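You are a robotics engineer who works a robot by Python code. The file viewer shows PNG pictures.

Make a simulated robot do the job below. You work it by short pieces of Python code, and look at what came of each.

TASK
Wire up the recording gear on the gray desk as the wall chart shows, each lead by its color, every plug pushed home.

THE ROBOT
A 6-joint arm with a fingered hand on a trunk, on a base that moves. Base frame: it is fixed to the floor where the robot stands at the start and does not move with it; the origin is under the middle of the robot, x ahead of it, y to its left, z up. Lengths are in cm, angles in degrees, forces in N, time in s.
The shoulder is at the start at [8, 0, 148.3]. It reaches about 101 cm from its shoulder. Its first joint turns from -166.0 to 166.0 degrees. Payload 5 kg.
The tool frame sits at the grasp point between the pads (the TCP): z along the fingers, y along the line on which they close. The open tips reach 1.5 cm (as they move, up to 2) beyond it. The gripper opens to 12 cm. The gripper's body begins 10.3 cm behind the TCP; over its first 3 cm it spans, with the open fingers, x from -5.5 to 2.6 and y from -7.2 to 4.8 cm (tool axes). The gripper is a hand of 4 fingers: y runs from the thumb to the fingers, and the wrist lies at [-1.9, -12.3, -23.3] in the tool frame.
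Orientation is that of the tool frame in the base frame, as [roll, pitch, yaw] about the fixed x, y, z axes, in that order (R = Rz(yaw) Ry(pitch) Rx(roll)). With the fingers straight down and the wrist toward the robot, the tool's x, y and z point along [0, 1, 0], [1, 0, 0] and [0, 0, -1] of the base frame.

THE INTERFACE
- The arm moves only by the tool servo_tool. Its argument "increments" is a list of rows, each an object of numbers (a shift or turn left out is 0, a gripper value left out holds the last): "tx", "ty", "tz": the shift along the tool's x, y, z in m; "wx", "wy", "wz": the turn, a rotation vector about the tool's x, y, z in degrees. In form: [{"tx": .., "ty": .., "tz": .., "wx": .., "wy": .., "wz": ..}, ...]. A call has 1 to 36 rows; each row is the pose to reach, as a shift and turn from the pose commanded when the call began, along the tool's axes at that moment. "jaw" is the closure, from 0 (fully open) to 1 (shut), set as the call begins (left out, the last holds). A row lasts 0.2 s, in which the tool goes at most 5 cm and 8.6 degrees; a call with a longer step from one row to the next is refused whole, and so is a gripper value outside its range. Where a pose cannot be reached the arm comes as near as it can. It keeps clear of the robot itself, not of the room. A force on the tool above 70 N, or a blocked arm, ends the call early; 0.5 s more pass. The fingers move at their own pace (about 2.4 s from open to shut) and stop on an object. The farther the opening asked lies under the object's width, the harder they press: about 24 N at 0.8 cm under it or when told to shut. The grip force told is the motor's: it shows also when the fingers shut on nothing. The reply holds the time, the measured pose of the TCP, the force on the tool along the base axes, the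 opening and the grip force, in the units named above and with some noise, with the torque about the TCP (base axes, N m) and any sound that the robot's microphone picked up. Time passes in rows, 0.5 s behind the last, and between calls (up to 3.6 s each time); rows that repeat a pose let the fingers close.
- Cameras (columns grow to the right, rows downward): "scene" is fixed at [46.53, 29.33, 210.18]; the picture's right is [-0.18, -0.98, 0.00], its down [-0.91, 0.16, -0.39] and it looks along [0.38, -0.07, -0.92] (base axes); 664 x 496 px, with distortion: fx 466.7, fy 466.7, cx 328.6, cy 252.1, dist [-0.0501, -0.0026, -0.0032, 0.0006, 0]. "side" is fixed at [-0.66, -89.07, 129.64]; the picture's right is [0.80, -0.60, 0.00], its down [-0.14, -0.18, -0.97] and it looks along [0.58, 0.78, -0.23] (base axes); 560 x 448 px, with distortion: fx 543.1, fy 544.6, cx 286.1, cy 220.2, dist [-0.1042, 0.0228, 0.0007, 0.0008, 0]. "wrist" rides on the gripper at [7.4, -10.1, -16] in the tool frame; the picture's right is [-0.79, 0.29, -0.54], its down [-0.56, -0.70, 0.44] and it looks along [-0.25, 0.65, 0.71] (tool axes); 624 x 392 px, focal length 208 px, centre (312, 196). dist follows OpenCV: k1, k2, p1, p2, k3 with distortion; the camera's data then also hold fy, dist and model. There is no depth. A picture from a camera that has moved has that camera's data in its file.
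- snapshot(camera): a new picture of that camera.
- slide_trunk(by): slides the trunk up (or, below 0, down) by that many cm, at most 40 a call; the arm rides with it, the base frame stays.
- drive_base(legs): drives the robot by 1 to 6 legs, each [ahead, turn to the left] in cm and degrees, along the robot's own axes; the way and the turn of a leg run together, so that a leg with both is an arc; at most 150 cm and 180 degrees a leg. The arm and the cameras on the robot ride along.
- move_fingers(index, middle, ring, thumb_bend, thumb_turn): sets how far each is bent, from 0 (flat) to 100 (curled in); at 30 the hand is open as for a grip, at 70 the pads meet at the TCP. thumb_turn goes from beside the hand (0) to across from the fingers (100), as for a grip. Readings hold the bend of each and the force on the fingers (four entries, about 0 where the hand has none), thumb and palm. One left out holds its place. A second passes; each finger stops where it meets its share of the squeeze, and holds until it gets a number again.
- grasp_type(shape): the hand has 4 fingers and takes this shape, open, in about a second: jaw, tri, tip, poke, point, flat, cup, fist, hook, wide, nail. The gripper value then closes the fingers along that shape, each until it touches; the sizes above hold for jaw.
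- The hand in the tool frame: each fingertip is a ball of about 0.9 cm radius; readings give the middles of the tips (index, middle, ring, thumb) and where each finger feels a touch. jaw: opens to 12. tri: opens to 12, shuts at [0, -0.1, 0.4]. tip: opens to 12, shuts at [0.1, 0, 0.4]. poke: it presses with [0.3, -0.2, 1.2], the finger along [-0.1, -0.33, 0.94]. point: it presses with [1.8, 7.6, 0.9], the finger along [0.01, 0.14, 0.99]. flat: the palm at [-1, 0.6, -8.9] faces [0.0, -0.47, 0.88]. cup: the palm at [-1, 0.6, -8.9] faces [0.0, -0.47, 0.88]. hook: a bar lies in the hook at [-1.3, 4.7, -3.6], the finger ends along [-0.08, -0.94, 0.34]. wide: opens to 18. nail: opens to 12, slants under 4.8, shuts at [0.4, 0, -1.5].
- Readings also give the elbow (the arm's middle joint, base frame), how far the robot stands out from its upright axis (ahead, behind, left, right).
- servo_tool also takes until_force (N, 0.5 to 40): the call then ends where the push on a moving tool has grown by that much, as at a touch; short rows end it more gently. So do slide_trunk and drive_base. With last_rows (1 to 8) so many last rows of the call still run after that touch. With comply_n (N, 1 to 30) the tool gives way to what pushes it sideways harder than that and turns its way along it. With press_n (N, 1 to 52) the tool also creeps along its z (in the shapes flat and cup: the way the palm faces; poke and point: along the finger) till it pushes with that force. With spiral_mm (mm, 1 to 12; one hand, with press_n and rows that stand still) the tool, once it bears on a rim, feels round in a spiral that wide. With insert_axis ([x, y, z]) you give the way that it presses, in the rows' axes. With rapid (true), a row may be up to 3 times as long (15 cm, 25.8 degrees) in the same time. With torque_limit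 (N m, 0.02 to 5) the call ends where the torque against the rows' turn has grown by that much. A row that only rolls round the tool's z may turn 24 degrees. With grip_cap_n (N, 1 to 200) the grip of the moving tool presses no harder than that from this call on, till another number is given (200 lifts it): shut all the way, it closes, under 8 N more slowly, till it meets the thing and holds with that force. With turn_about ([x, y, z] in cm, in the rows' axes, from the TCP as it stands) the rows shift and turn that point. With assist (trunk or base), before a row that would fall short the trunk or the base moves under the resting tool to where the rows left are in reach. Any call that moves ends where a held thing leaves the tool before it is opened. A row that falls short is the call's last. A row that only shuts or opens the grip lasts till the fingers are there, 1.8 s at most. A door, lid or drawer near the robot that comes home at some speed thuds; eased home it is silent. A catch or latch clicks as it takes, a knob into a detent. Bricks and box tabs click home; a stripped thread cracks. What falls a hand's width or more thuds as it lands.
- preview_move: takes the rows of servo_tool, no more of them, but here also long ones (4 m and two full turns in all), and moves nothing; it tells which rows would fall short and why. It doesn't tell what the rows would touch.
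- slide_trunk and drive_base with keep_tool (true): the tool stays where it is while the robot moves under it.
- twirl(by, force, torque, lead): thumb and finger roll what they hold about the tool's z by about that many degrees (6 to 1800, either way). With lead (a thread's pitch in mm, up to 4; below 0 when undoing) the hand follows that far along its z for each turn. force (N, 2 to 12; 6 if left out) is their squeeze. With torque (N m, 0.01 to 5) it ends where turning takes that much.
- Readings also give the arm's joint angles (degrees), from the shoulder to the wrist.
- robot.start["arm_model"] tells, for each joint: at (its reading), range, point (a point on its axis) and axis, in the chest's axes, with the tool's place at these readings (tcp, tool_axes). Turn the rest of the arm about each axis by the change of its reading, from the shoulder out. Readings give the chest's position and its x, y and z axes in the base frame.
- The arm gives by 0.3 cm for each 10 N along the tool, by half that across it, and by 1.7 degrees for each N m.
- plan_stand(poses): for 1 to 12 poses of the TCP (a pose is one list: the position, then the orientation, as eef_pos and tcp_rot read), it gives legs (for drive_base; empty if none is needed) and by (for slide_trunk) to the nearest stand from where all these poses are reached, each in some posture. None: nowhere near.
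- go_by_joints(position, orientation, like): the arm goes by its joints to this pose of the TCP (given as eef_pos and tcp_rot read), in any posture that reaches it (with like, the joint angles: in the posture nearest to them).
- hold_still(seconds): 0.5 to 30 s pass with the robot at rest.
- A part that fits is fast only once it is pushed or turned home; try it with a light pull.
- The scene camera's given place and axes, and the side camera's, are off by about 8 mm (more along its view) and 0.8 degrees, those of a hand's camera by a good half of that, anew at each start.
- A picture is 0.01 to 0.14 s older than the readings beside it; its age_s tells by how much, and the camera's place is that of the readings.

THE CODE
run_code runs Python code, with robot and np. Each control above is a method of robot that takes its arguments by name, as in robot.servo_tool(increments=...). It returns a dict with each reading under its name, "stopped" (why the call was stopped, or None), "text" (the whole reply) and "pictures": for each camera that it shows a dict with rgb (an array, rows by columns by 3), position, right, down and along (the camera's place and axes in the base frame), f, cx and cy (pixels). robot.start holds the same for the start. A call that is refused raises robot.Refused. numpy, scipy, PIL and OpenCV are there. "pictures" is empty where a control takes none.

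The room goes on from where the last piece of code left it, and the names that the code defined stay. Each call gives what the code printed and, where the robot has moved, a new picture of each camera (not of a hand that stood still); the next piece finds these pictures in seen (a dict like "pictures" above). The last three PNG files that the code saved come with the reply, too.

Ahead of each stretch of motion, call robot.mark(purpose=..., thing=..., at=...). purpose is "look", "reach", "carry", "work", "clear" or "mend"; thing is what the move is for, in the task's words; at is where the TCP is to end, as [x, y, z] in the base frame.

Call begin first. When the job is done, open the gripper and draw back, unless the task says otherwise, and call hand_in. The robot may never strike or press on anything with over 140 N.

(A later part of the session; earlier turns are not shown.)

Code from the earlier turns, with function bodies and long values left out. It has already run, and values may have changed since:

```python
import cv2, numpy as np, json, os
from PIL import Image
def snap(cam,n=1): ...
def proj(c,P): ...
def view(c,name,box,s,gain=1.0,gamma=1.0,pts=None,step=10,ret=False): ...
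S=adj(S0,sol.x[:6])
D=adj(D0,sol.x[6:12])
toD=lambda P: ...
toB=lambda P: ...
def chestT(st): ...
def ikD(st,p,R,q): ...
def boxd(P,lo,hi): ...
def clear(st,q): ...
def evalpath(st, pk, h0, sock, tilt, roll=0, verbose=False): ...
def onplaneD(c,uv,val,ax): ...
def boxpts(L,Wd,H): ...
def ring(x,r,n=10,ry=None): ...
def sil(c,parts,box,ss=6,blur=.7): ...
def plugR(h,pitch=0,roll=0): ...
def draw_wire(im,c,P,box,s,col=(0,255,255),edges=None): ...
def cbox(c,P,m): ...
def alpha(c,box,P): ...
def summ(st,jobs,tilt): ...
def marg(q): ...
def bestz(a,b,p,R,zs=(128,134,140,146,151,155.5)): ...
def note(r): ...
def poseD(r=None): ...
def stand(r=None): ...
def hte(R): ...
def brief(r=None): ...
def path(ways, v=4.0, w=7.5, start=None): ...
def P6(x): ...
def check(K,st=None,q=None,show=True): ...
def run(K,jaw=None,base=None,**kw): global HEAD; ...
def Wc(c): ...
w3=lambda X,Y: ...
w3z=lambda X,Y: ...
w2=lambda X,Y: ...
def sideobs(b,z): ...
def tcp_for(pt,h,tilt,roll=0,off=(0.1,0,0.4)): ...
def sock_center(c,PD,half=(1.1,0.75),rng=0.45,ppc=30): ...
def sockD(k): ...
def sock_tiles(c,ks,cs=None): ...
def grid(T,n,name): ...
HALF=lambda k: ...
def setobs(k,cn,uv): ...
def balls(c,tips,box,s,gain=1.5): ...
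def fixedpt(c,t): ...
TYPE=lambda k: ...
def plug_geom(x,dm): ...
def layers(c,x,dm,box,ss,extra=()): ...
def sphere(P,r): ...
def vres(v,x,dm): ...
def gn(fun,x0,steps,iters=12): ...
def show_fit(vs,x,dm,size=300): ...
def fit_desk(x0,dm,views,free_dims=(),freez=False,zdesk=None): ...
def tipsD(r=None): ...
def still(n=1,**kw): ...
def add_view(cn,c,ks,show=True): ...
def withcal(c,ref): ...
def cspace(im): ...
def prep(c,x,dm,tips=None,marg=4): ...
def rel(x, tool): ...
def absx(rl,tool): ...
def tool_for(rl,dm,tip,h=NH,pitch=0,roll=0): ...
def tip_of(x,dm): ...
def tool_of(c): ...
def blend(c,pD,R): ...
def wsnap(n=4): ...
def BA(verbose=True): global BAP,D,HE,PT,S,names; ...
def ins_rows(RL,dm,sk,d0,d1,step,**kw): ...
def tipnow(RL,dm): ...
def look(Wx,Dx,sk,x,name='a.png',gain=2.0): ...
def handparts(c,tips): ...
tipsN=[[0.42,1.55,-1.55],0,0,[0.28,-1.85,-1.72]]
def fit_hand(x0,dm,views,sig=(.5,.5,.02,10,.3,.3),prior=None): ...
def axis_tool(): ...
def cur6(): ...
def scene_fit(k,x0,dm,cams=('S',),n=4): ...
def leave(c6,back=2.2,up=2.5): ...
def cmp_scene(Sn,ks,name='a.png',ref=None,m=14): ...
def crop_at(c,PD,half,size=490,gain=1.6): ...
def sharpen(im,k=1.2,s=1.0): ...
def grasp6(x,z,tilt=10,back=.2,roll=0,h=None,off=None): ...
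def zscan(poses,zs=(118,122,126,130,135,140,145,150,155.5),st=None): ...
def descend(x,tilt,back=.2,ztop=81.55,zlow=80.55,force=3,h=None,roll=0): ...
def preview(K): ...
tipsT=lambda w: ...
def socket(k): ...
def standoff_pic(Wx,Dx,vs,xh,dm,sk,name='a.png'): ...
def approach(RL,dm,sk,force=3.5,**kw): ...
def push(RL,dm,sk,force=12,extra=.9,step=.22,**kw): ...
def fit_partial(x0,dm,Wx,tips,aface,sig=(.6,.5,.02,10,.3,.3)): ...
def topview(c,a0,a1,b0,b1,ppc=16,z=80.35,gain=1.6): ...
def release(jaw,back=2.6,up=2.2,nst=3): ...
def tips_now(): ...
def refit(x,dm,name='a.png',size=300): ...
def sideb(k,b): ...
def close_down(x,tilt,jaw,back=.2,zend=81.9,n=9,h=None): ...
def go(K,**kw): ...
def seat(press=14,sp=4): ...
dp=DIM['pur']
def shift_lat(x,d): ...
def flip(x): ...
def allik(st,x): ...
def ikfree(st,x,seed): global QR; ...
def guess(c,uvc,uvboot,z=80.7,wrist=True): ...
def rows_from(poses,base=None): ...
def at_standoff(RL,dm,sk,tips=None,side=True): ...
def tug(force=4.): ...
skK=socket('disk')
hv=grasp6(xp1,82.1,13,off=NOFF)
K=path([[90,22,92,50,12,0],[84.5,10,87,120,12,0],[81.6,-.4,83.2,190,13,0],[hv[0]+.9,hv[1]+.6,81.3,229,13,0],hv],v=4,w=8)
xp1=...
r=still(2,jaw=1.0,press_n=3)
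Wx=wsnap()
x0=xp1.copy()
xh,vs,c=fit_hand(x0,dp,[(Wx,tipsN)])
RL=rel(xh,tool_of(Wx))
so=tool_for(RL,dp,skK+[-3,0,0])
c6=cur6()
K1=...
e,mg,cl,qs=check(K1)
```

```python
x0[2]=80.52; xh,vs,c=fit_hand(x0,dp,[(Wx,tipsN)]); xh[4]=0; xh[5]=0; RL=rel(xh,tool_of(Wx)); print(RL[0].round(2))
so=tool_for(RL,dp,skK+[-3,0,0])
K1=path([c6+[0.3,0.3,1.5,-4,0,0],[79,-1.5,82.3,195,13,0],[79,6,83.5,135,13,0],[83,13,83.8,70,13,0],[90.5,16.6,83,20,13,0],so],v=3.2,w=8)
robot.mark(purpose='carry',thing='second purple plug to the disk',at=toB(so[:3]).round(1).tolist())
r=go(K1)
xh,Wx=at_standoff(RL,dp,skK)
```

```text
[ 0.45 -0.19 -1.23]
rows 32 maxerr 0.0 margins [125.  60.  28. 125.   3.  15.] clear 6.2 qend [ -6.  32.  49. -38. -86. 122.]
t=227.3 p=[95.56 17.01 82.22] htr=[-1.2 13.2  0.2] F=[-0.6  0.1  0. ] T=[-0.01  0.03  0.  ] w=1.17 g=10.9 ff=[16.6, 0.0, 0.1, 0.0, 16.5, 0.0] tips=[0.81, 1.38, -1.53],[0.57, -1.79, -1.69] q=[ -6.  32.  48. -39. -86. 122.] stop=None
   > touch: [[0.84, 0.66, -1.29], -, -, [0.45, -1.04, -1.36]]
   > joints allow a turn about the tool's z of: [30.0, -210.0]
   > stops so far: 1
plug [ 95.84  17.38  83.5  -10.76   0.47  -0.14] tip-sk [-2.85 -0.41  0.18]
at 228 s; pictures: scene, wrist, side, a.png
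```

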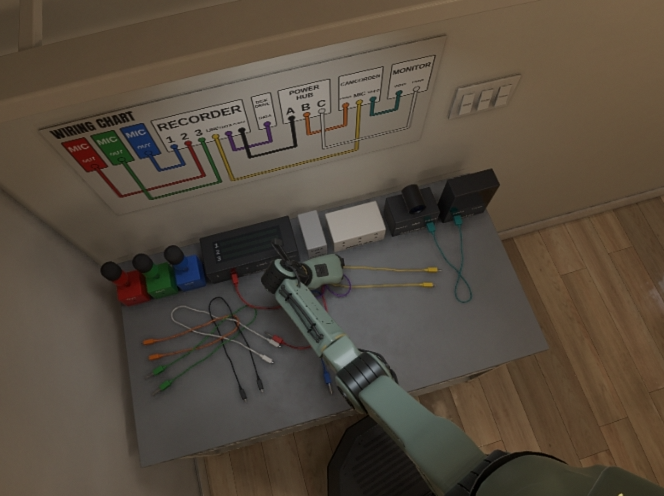

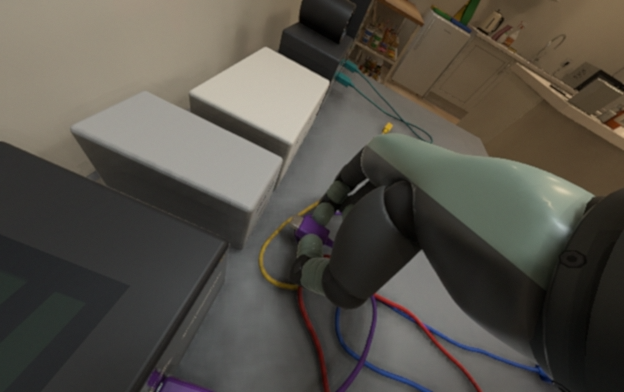

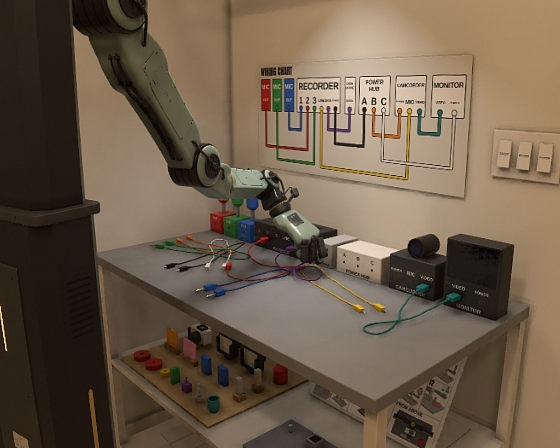

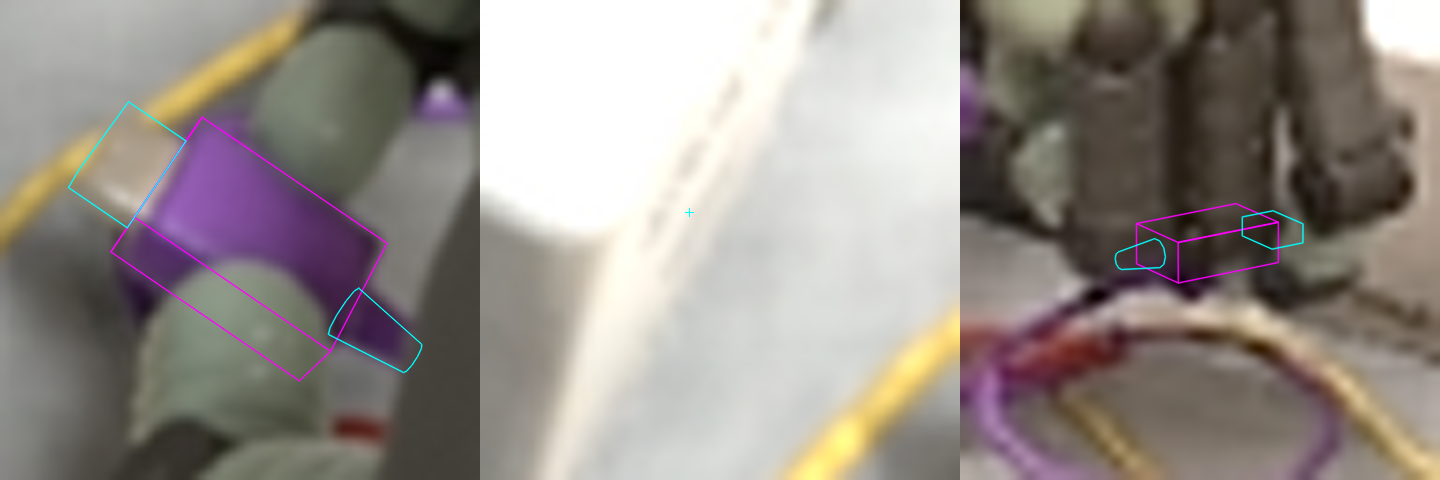

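```python
Wx=wsnap(10); Dx=withcal(snap('side',12),D); Sx=withcal(snap('scene',6),S)
i1=view(Wx,'',(280,195,350,265),9,2.0,.8,ret=True,step=10)
uv=proj(D,toB(xh[:3]))[0]; print(uv)
i2=view(Dx,'',(int(uv[0])-22,int(uv[1])-15,int(uv[0])+23,int(uv[1])+30),14,2.3,.8,ret=True,step=10,pts=[uv,proj(D,toB(xh[:3]+[-2.4,.45,0]))[0]])
Image.fromarray(np.hstack([i1,i2])).save('a.png')
Image.fromarray(topview(Sx,70,105,-5,45,ppc=20)).save('b.png')
print(Wx['r']['gripper_force'],Wx['r']['finger forces'],Wx['r']['gripper_width'])
```

```text
[311.08595861 258.74027658]
Traceback (most recent call last):
  File "code104", line 8, in <module>
    print(Wx['r']['gripper_force'],Wx['r']['finger forces'],Wx['r']['gripper_width'])
          ~~~~~~~^^^^^^^^^^^^^^^^^
KeyError: 'gripper_force'
at 228 s; pictures: a.png, b.png
```

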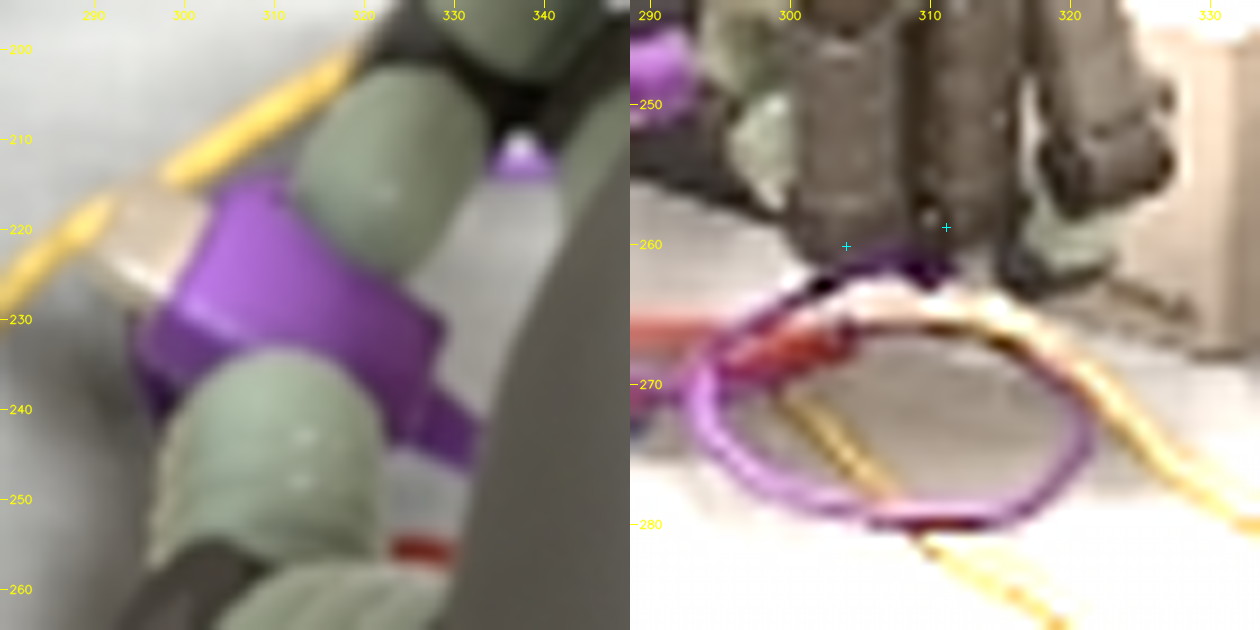

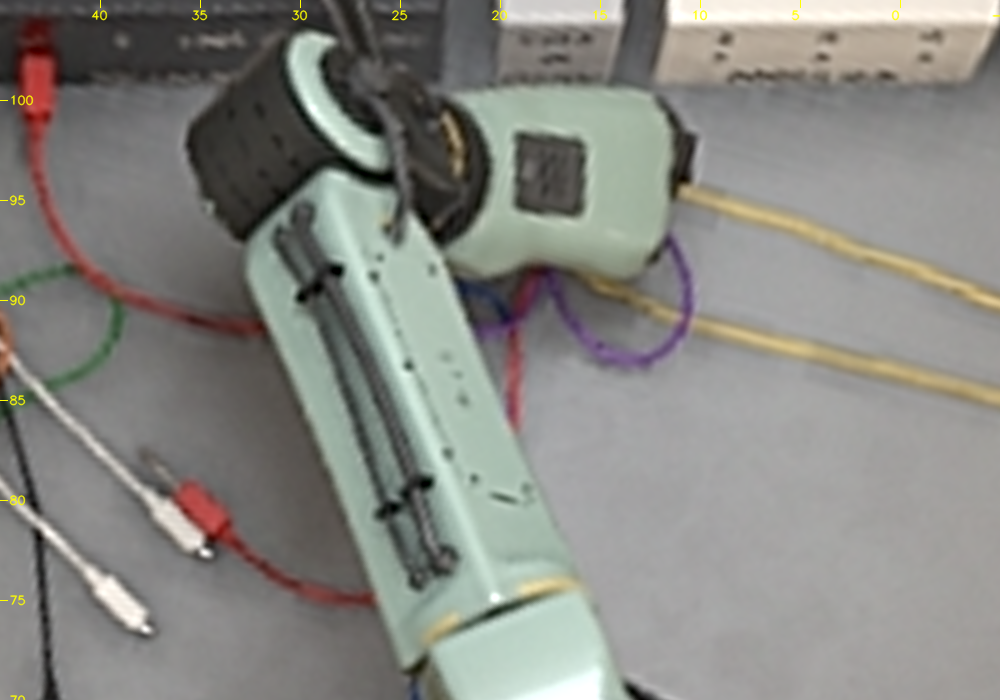

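```python
x1=xh.copy(); x1[2]-=.08
xh,vs,c=fit_hand(x1,dp,[(Wx,tipsN)]); xh[4]=0; xh[5]=0; RL=rel(xh,tool_of(Wx)); print(xh.round(2),RL[0].round(2))
robot.mark(purpose='work',thing='purple plug into the disk',at=toB(tool_for(RL,dp,skK+[.85,0,0])[:3]).round(1).tolist())
r=approach(RL,dp,skK)
Wx=wsnap(6); x,vs,d=fit_partial(absx(RL,tool_of(Wx)),dp,Wx,tipsN,skK[0]-.2); print(x.round(2),'tip-sk',(tip_of(x,dp)-skK).round(2))
standoff_pic(Wx,snap('side',4),vs,x,dp,skK)
```

```text
[ 95.82  17.32  83.39 -10.85   0.     0.  ] [ 0.6  -0.28 -1.08]
rows 17 maxerr 0.0 margins [158.  90.  43. 124.  29.  51.] clear 9.2 qend [ -4.  34.  45. -40. -77. 113.]
t=230.8 p=[98.52 17.08 81.89] htr=[10.1 12.8  0.4] F=[-0.7 -0.4  0. ] T=[-0.02 -0.01 -0.03] w=1.19 g=15.8 ff=[14.0, 0.1, 0.0, 0.0, 14.0, 0.1] tips=[0.49, 1.4, -1.56],[0.27, -1.85, -1.66] q=[ -4.  32.  47. -39. -78. 112.] stop=stopped in row 14: the force on the tool changed by as much as was asked; the commanded pose now lies on the row's line, as far along as the tool got
   > touch: [[0.27, 0.72, -1.18], -, -, [0.23, -1.02, -1.4]]
   > joints allow a turn about the tool's z of: [20.0, -180.0]
   > stops so far: 1
   > stopped in row 14: the force on the tool changed by as much as was asked; the commanded pose now lies on the row's line, as far along as the tool got
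tip-sk [ 0.16  0.06 -0.27]
[98.51 17.44 83.08  5.81 -0.27  0.16] tip-sk [-0.15  0.29 -0.26]
at 231 s; pictures: scene, wrist, side, a.png
```

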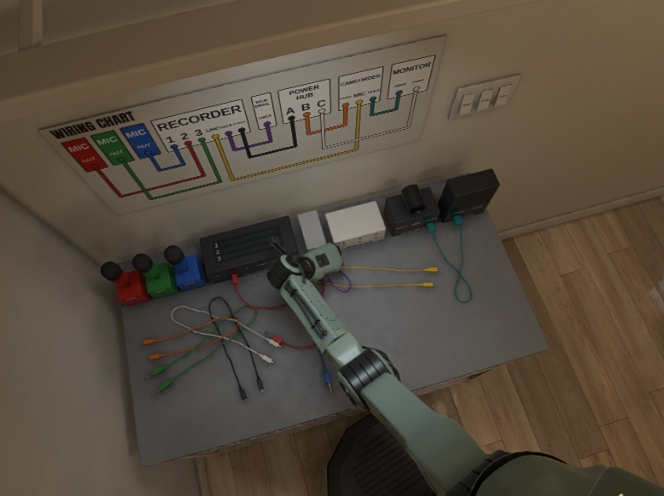

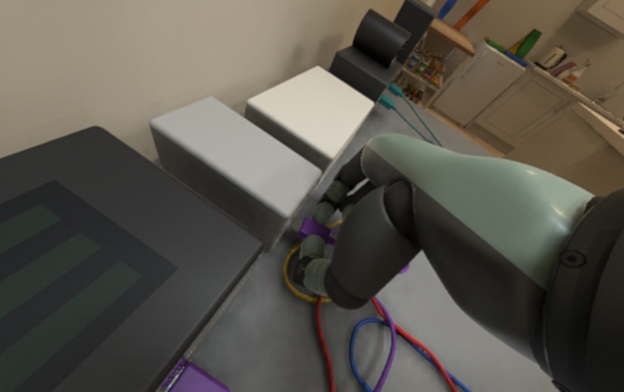

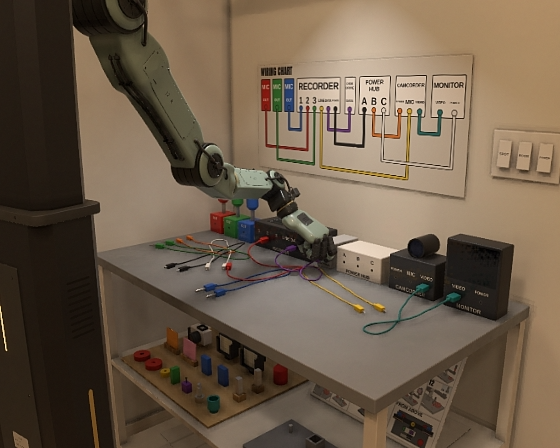

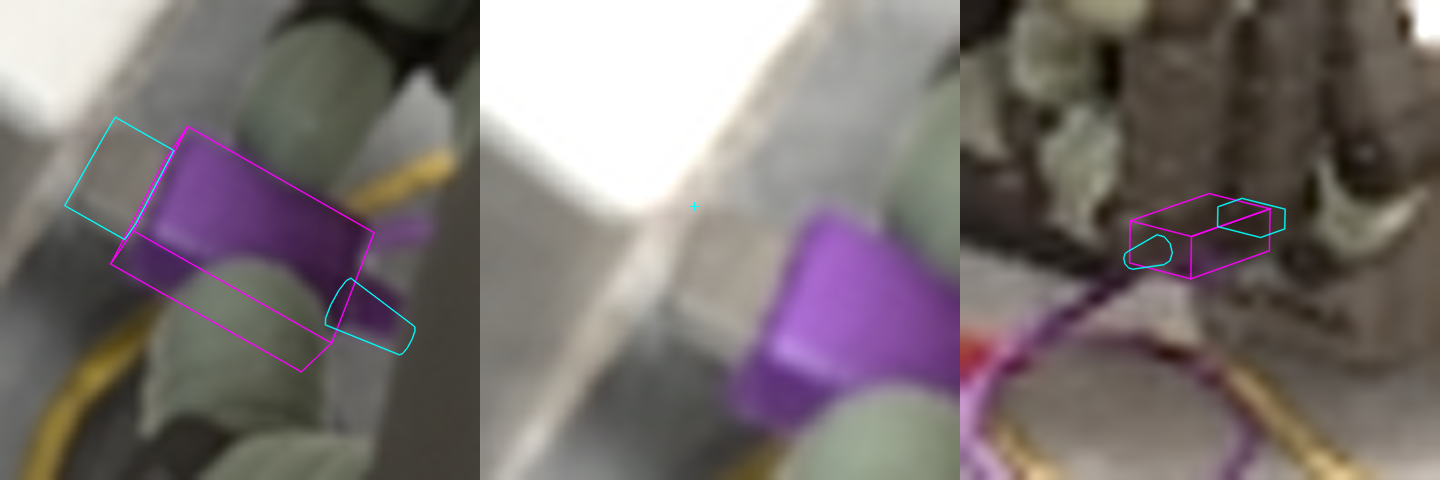

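```python
x[4]=0; x[5]=0; RL=rel(x,tool_of(Wx))
c6=cur6(); tg=tool_for(RL,dp,np.array([tip_of(x,dp)[0]+.1,skK[1],skK[2]-.03])); print((tg-c6).round(2))
K=np.array([c6+(tg-c6)*f+[-d,0,0,0,0,0] for f,d in ((.4,.12),(1,.15),(1,0))]+[tg+[d,0,0,0,0,0] for d in (.15,.3,.45,.6,.8)])
r=run(K,until_force=3.5); print('tip-sk',(tipnow(RL,dp)-skK).round(2))
Wx=wsnap(6); x,vs,d=fit_partial(absx(RL,tool_of(Wx)),dp,Wx,tipsN,skK[0]-.1); print(x.round(2),'tip-sk',(tip_of(x,dp)-skK).round(2))
standoff_pic(Wx,snap('side',4),vs,x,dp,skK)
```

```text
[-0.09 -0.05  0.23 -5.6  -0.02  0.03]
t=232.9 p=[98.74 16.98 82.24] htr=[ 4.2 12.8  0.4] F=[-1.7 -0.8 -0.9] T=[-0.   -0.01 -0.03] w=1.13 g=17.8 ff=[15.7, 0.0, 0.1, 0.0, 14.8, 0.0] tips=[0.59, 1.38, -1.4],[0.4, -1.61, -1.7] q=[ -4.  36.  42. -39. -80. 118.] stop=stopped in row 8: the force on the tool changed by as much as was asked; the commanded pose now lies on the row's line, as far along as the tool got
   > touch: [[0.47, 0.84, -1.23], -, -, [0.19, -0.99, -1.4]]
   > joints allow a turn about the tool's z of: [10.0, -180.0]
   > stops so far: 1
   > stopped in row 8: the force on the tool changed by as much as was asked; the commanded pose now lies on the row's line, as far along as the tool got
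tip-sk [ 0.26 -0.07  0.09]
[9.880e+01 1.727e+01 8.341e+01 5.420e+00 2.200e-01 5.000e-02] tip-sk [0.13 0.11 0.09]
at 233 s; pictures: scene, wrist, side, a.png
```

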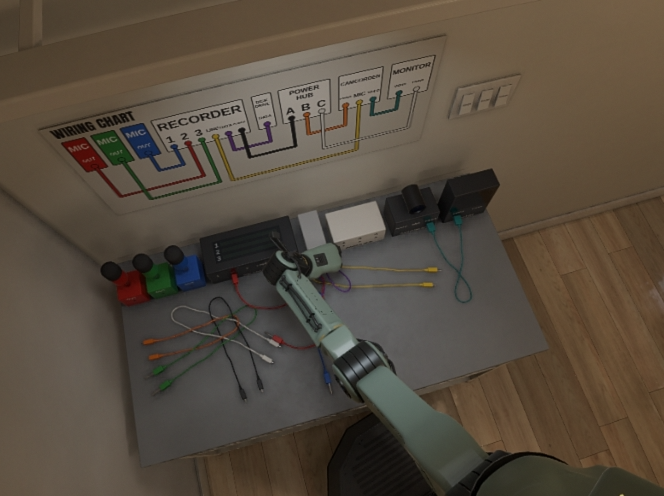

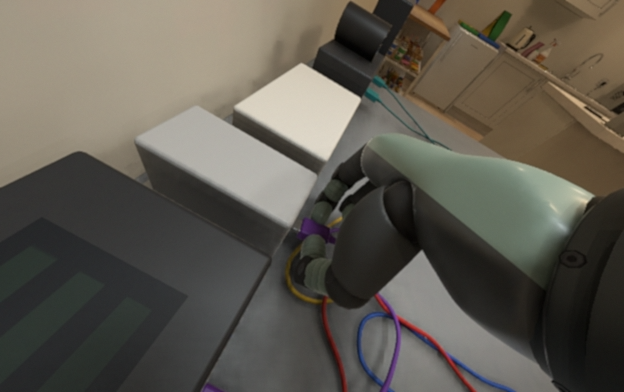

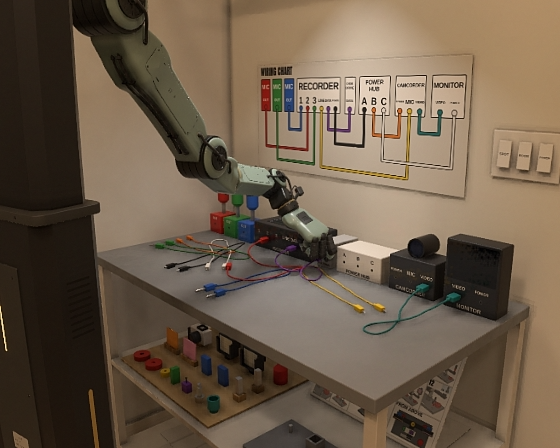

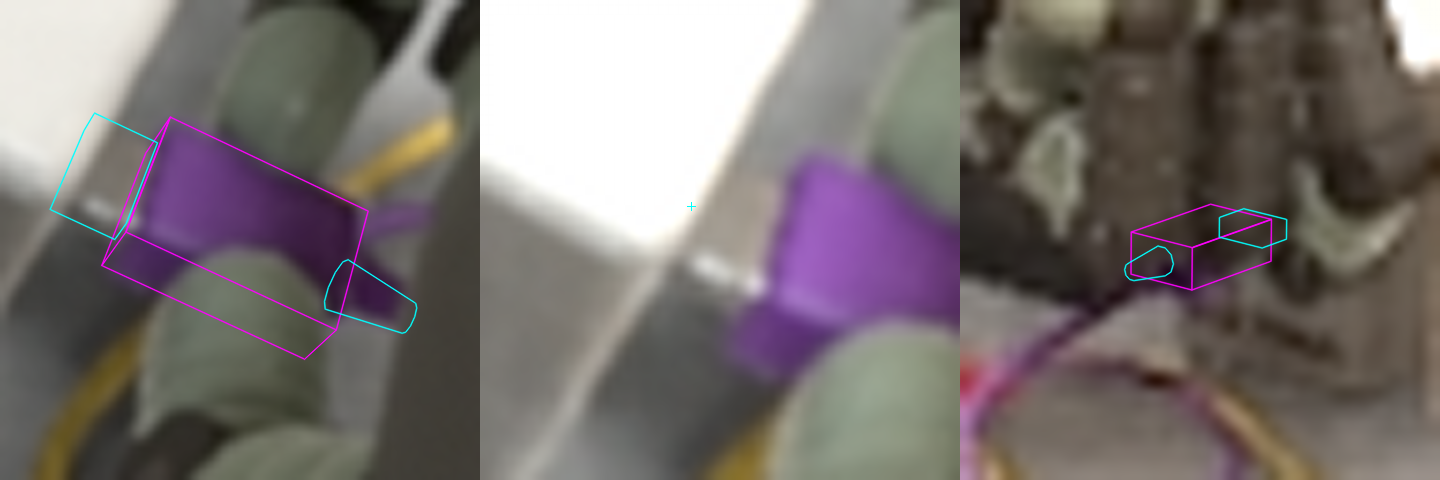

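```python
x[4]=0; x[5]=0; RL=rel(x,tool_of(Wx))
ok=seat(press=13,sp=3); print(ok,'tip-sk',(tipnow(RL,dp)-skK).round(2))
Wx=wsnap(6); x,vs,d=fit_partial(absx(RL,tool_of(Wx)),dp,Wx,tipsN,skK[0]-.1); print(x.round(2),'tip-sk',(tip_of(x,dp)-skK).round(2))
standoff_pic(Wx,snap('side',4),vs,x,dp,skK)
```

```text
t=240.9 p=[99.97 16.74 82.21] htr=[ 6.2 20.3 -2.4] F=[-2.5  0.8 -0.6] T=[ 0.02 -0.02 -0.01] w=1.06 g=24.5 ff=[21.4, 0.0, 0.0, 0.0, 22.1, 0.1] tips=[0.46, 1.36, -1.52],[-0.44, -1.79, -1.7] q=[ -5.  33.  44. -45. -74. 123.] stop=stopped in row 3: it sank and bears again, or is held from two sides; the commanded pose is now the measured one
   > mean force: [-6.83, -2.06, 0.28]
   > touch: [[0.22, 0.75, -1.12], -, -, [-0.27, -1.1, -1.4]]
   > joints allow a turn about the tool's z of: [20.0, -80.0]
   > the tool went since the first touch: [1.29, -0.16, -0.03]
   > stops so far: 1
   > stopped in row 3: it sank and bears again, or is held from two sides; the commanded pose is now the measured one
False tip-sk [ 1.3  -0.    0.35]
[99.28 17.05 83.35 19.56  7.59 -2.83] tip-sk [0.48 0.41 0.32]
at 241 s; pictures: scene, wrist, side, a.png
```

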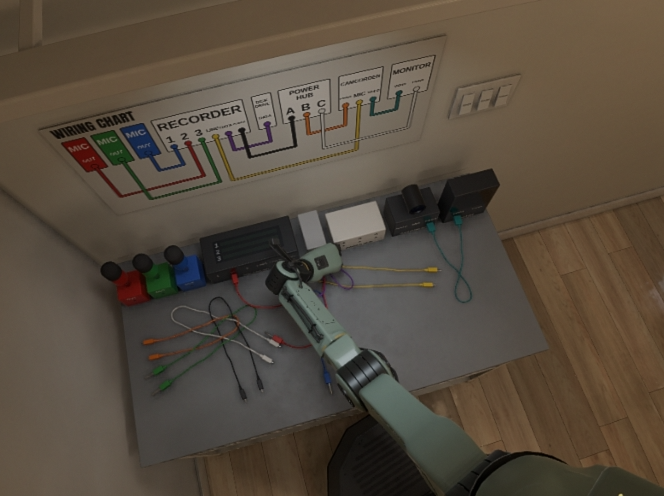

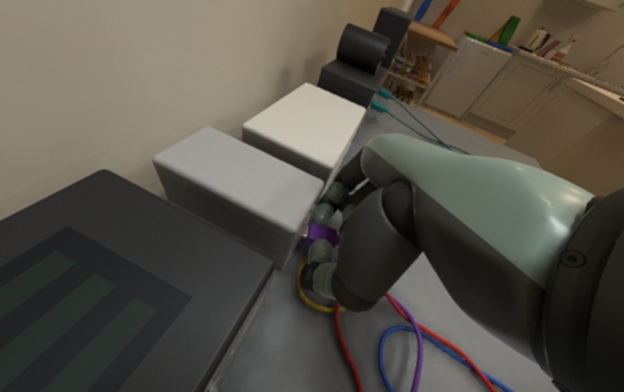

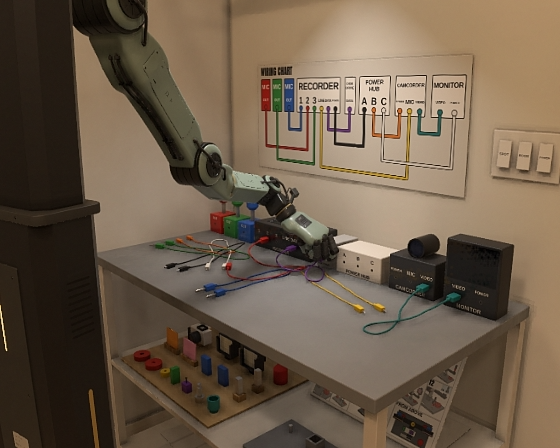

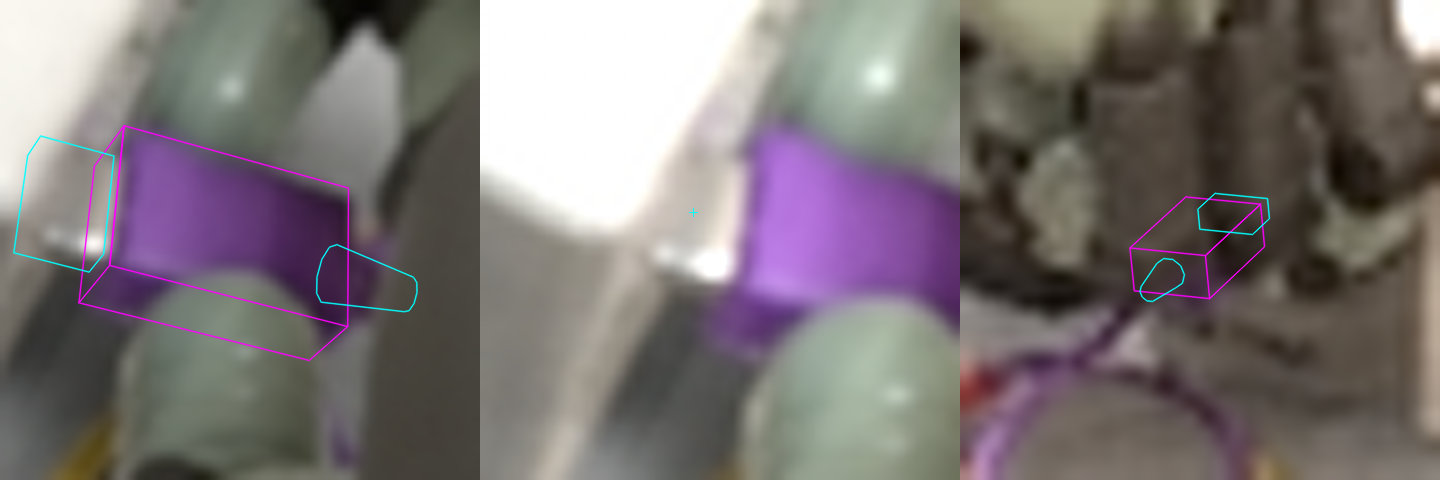

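```python
cc=Wc(Wx)
top=topview(cc,96,112,11,24,ppc=45,z=87.0,gain=1.3)
mid=topview(cc,96,112,11,24,ppc=45,z=83.55,gain=2.2)
for im in (top,mid):
    for b in (17.37,): cv2.line(im,(int((24-b)*45),0),(int((24-b)*45),im.shape[0]),(0,255,255),1)
    cv2.line(im,(0,int((112-100.88)*45)),(im.shape[1],int((112-100.88)*45)),(0,255,255),1)
Image.fromarray(np.hstack([top,mid])).save('a.png'); print(skK,toD(cc['position']))
```

```text
[100.86451685  17.37068734  83.33      ] [99.79730586 27.91289308 99.28686957]
at 241 s; pictures: a.png
```

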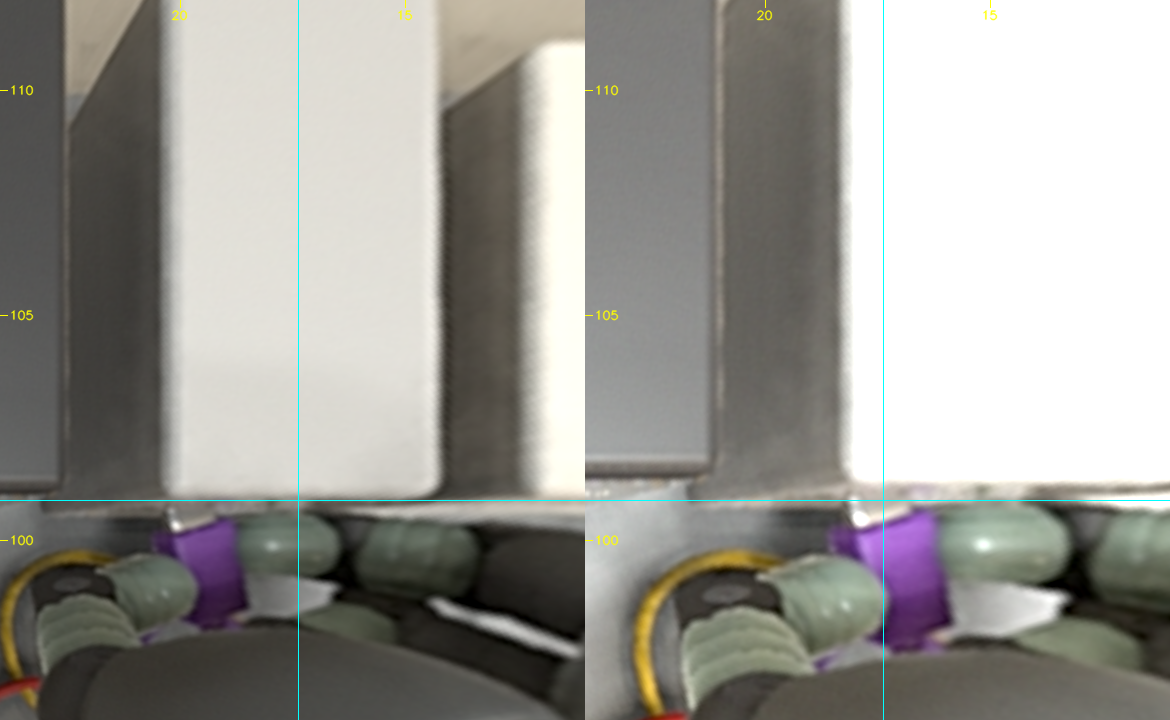

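```python
def fit_mouth(x0,dm,Wx,tips,sk,Dx=None):
    x=np.array(x0,float)
    for rep in range(3):
        R=plugR(*x[3:6]); s=(sk[0]-x[0])/R[0,0]
        d=list(dm); d[3]=max(.12,min(dm[3],s-dm[0]/2))
        v=prep(Wx,x,d,tips)
        def fun(p):
            R=plugR(*p[3:6]); m=p[:3]+R[:,0]*(sk[0]-p[0])/R[0,0]
            return np.concatenate([vres(v,p,d),np.repeat([(m[1]-sk[1])/.1,(m[2]-sk[2])/.05,p[5]/4,p[4]/30],6)])
        x,c=gn(fun,x,np.array([.04,.04,.04,1.2,1.2,1.2]))
    return x,[v],d,c
T=[]
for x0 in ([99.25,16.8,82.9,17,15,0],[99.28,17.05,83.3,15,2,0]):
    xm,vs,d,c=fit_mouth(x0,dp,Wx,tipsN,skK); print(xm.round(2),round(d[3],2),c,rel(xm,tool_of(Wx))[0].round(2))
    T+=show_fit(vs,xm,d,420); T+=show_fit([prep(withcal(snap('side',8),D),xm,dp,marg=9)],xm,dp,420)
grid(T,2,'a.png')
```

```text
[99.51 16.71 82.78 21.38 20.73 13.05] 0.2 1422.2037803298042 [-0.18  0.05 -0.71]
[99.5  16.71 82.77 21.46 20.46 12.01] 0.2 1439.4083843179133 [-0.19  0.06 -0.7 ]
at 241 s; pictures: a.png
```

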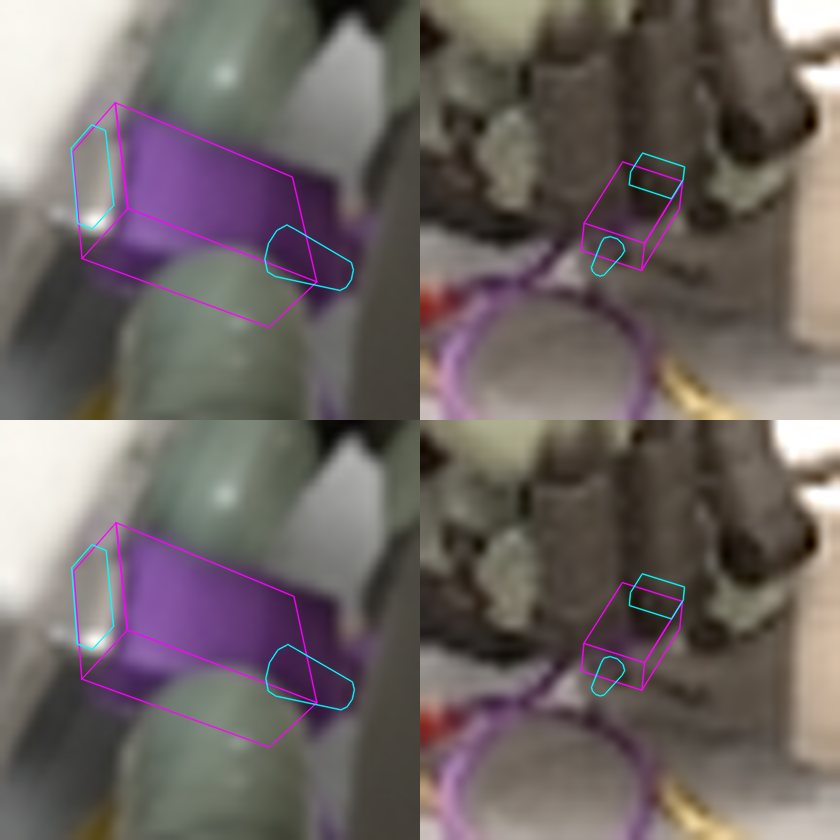

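```python
Wx=wsnap(14); Dx=withcal(snap('side',16),D)
Ws=dict(Wx); Ws['rgb']=sharpen(Wx['rgb'].astype(np.float32),.8)
i1=view(Ws,'',(292,210,348,258),14,2.3,.75,ret=True,step=5)
Ds=dict(Dx); Ds['rgb']=sharpen(Dx['rgb'].astype(np.float32),.8)
i2=view(Ds,'',(302,247,334,275),24,2.5,.75,ret=True,step=5,pts=[proj(D,toB(skK))[0],proj(D,toB(skK+[-4.3,0,0]))[0]])
Image.fromarray(np.hstack([i1,i2])).save('a.png')
```

```text
at 241 s; pictures: a.png
```

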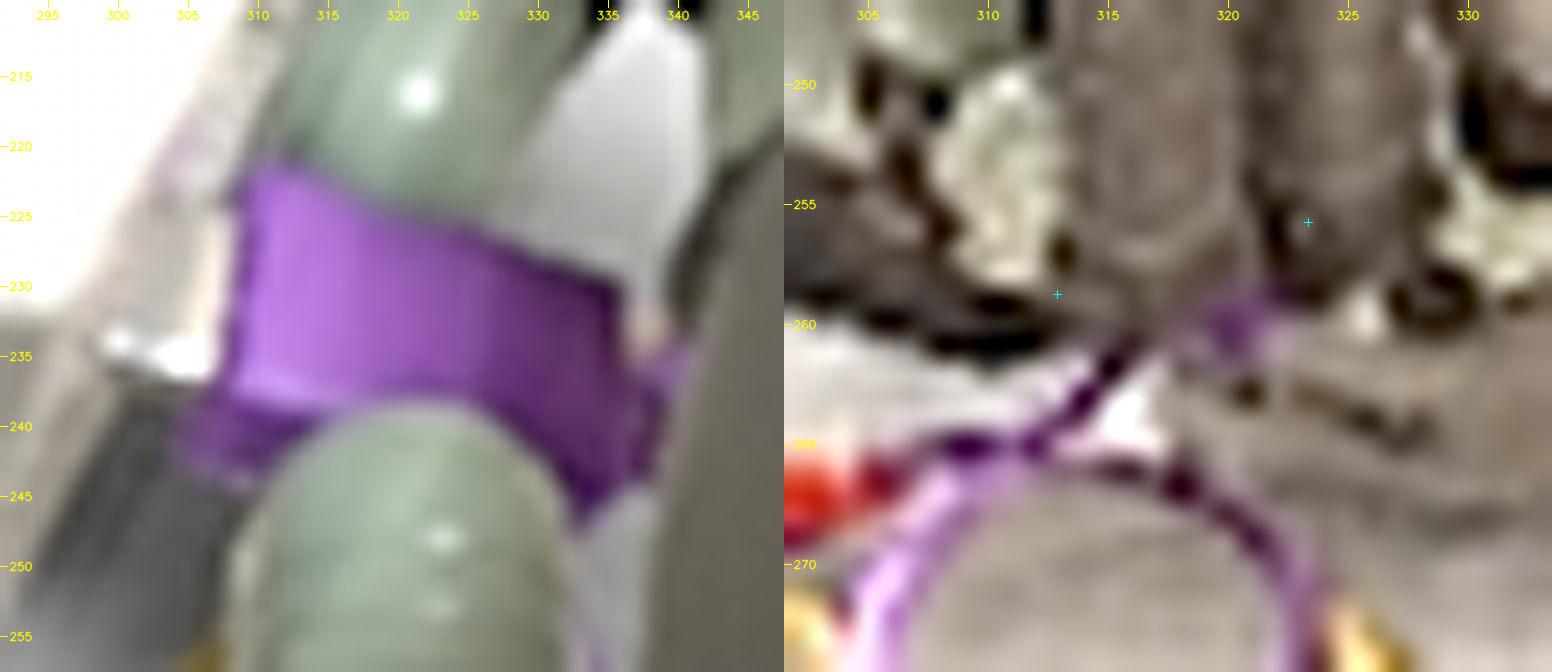

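```python
from scipy.optimize import least_squares
def fit_pts(x0,dm,Wx,obs,side=None,sk=None):
    cc=Wc(Wx); L,Wd,H=dm[:3]
    def fun(p):
        R=plugR(*p[3:6]); r=[]
        for s,uv in obs: r+=list((proj(cc,toB(p[:3]+R@(np.array(s)*[L/2,Wd/2,H/2])))[0]-uv)/.6)
        if side is not None: r+=list((proj(D,toB(p[:3]+R@[-L/2-dm[6],0,0]))[0]-side)/1.0)
        if sk is not None:
            m=p[:3]+R[:,0]*(sk[0]-p[0])/R[0,0]; r+=[(m[1]-sk[1])/.12,(m[2]-sk[2])/.1]
        r+=[p[5]/8]
        return np.array(r)
    s=least_squares(fun,x0); return s.x,s.fun
obs=[((1,-1,1),(309.3,220.4)),((1,1,1),(307,237.7)),((1,1,-1),(303.3,242.6)),((-1,-1,1),(336.4,229.7)),((-1,1,1),(334.8,245.5))]
for sd,sk_ in ((None,skK),((315.5,261.5),skK),((315.5,261.5),None)):
    xm,f=fit_pts([99.28,17.05,83.2,15,5,0],dp,Wx,obs,sd,sk_); print(xm.round(2),f.round(1),'tip-sk',(tip_of(xm,dp)-skK).round(2),rel(xm,tool_of(Wx))[0].round(2))
```

```text
[99.23 16.92 83.11 16.95  6.99 -2.66] [ 0.   1.1 -0.3 -0.4  0.  -1.1 -0.5 -0.4  0.8  0.6  0.4 -0.1 -0.3] tip-sk [0.46 0.19 0.04] [-0.3  -0.17 -1.11]
[99.22 16.93 83.11 16.69  6.85 -2.3 ] [ 0.1  1.2 -0.3 -0.4 -0.  -1.1 -0.4 -0.3  0.8  0.6  1.2 -0.5  0.4 -0.2
 -0.3] tip-sk [0.46 0.19 0.04] [-0.31 -0.18 -1.11]
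[99.23 16.95 83.14 16.9   7.14 -2.19] [ 0.   1.2 -0.3 -0.4 -0.1 -1.  -0.5 -0.3  0.9  0.7  1.1 -0.6 -0.3] tip-sk [0.46 0.22 0.09] [-0.29 -0.2  -1.15]
at 241 s; pictures: none, as the robot has not moved
```

```python
xm=np.array([99.23,16.93,83.11,16.9,7.0,-2.4]); RL=rel(xm,tool_of(Wx))
c6=cur6(); tg=tool_for(RL,dp,np.array([skK[0]+.5,17.35,83.33]),h=-1.0); print(c6.round(2),tg.round(2))
K=np.array([c6+(tg-c6)*f for f in (.15,.35,.55,.75,.9,1,1)]); check(K)
robot.mark(purpose='mend',thing='straighten the cocked purple plug in the disk socket',at=toB(tg[:3]).round(1).tolist())
r=run(K,until_force=10)
Wx=wsnap(10); Ws=dict(Wx); Ws['rgb']=sharpen(Wx['rgb'].astype(np.float32),.8)
x,vs,d=fit_partial(absx(RL,tool_of(Wx)),dp,Wx,tipsN,skK[0]-.1); print(x.round(2),'tip-sk',(tip_of(x,dp)-skK).round(2))
Image.fromarray(np.hstack([view(Ws,'',(292,210,348,258),10,2.3,.75,ret=True,step=5)]+show_fit(vs,x,d,480))).save('a.png')
```

```text
[99.97 16.74 82.21  6.25 20.32 -2.44] [ 99.65  17.08  82.32 -11.34  13.11  -1.23]
rows 7 maxerr 2.23 margins [159.  69.   2. 119.  38.  30.] clear 8.4 qend [ -5.  55.   4. -39. -75. 142.]
t=242.4 p=[99.64 16.99 82.24] htr=[-5.  15.6 -1.5] F=[-1.  -1.  -1.5] T=[ 0.03  0.01 -0.03] w=0.99 g=19.0 ff=[21.0, 0.0, 0.1, 0.1, 20.4, 0.1] tips=[0.46, 1.36, -1.52],[-0.39, -1.87, -1.7] q=[ -5.  50.  11. -43. -73. 138.] stop=None
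   > touch: [[0.2, 0.66, -1.09], -, -, [-0.19, -1.09, -1.45]]
   > out of reach, approached as far as the arm can: row 5 (row 5: the arm is stretched; short by 0.1 cm and 5.0 degrees)
   > joints allow a turn about the tool's z of: [0.0, 0.0]
   > stops so far: 1
[98.97 17.12 83.23  1.94  2.5  -0.83] tip-sk [ 0.31 -0.18 -0.01]
at 242 s; pictures: scene, wrist, side, a.png
```

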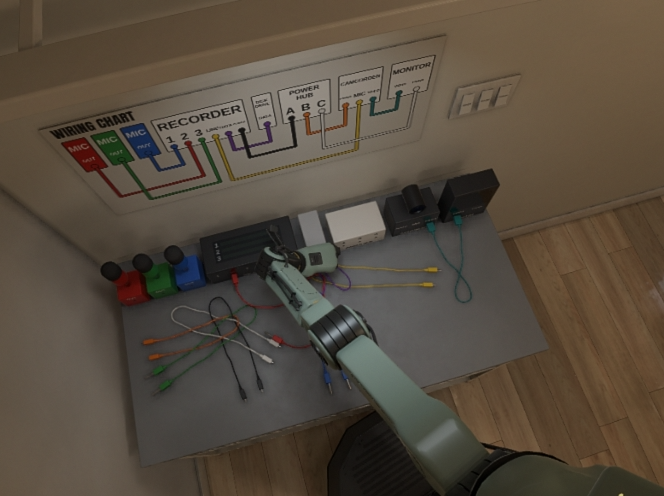

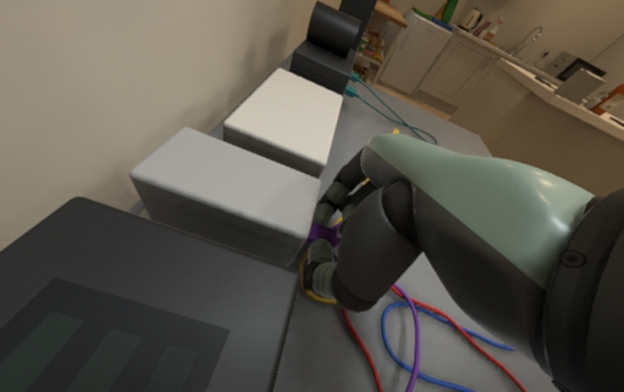

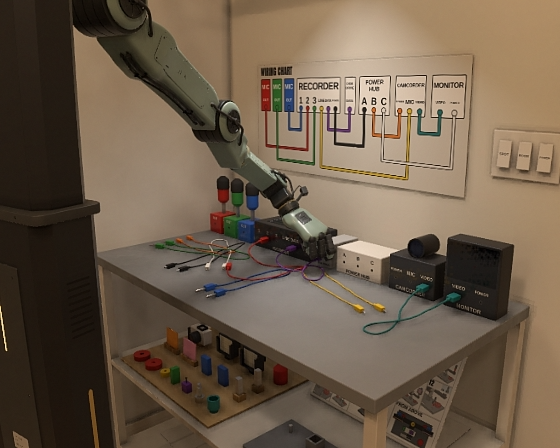

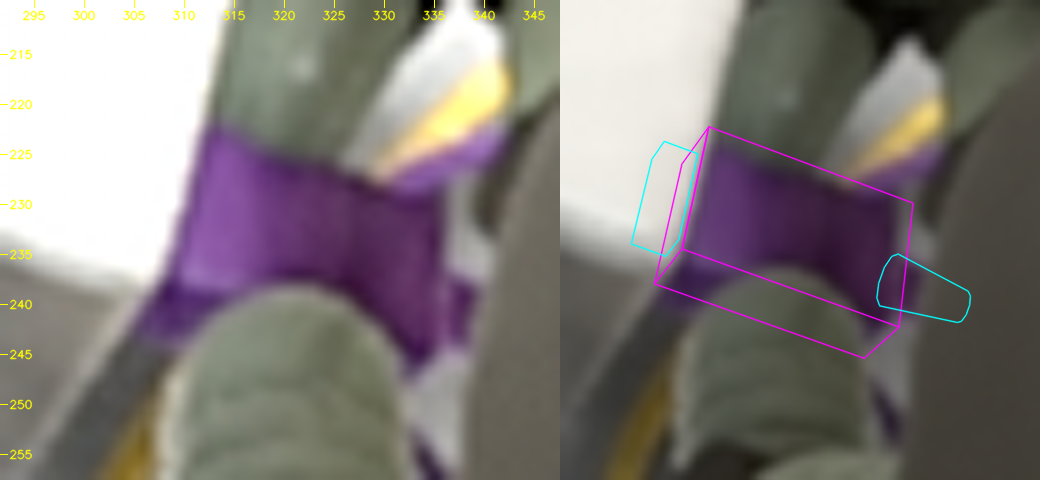

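```python
r=note(robot.slide_trunk(by=-6.5,keep_tool=True)); brief(r)
c6=cur6(); tg=tool_for(RL,dp,np.array([skK[0]+.45,17.36,83.33]),h=0.0); print(c6.round(2),tg.round(2))
K=np.array([c6+(tg-c6)*f for f in (.4,.8,1,1,1,1,1)]); e,mg,cl,_=check(K)
robot.mark(purpose='work',thing='purple plug into the disk',at=toB(tg[:3]+[.4,0,0]).round(1).tolist())
if e<.05:
    r=run(K,press_n=12,insert_axis=axis_tool()); print('tip-sk',(tipnow(RL,dp)-skK).round(2))
Wx=wsnap(10); Ws=dict(Wx); Ws['rgb']=sharpen(Wx['rgb'].astype(np.float32),.8)
Dx=withcal(snap('side',10),D); Ds=dict(Dx); Ds['rgb']=sharpen(Dx['rgb'].astype(np.float32),.8)
i1=view(Ws,'',(292,210,348,258),14,2.3,.75,ret=True,step=5)
i2=view(Ds,'',(302,247,334,275),24,2.5,.75,ret=True,step=5,pts=[proj(D,toB(skK))[0],proj(D,toB(skK+[-3.7,0,0]))[0]])
Image.fromarray(np.hstack([i1,i2])).save('a.png')
```

```text
t=243.5 p=[99.65 17.   82.21] htr=[-5.1 15.5 -1.6] F=[-3.3 -2.1 -0.1] T=[-0.02 -0.04 -0.01] w=0.97 g=23.8 ff=[21.7, 0.0, 0.0, 0.1, 20.5, 0.0] tips=[0.46, 1.36, -1.52],[-0.44, -1.74, -1.68] q=[ -5.  55.   3. -44. -70. 141.] stop=None
   > touch: [[0.14, 0.69, -1.2], -, -, [-0.24, -1.05, -1.55]]
   > out of reach, approached as far as the arm can: row 1
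   > stops so far: 1
[99.65 17.   82.21 -5.1  15.51 -1.64] [ 99.6   17.06  82.32 -10.34  13.11  -1.23]
rows 7 maxerr 2.0 margins [159.  66.   0. 123.  29.  29.] clear 8.3 qend [ -5.  58.   2. -40. -72. 143.]
at 243 s; pictures: scene, wrist, side, a.png
```

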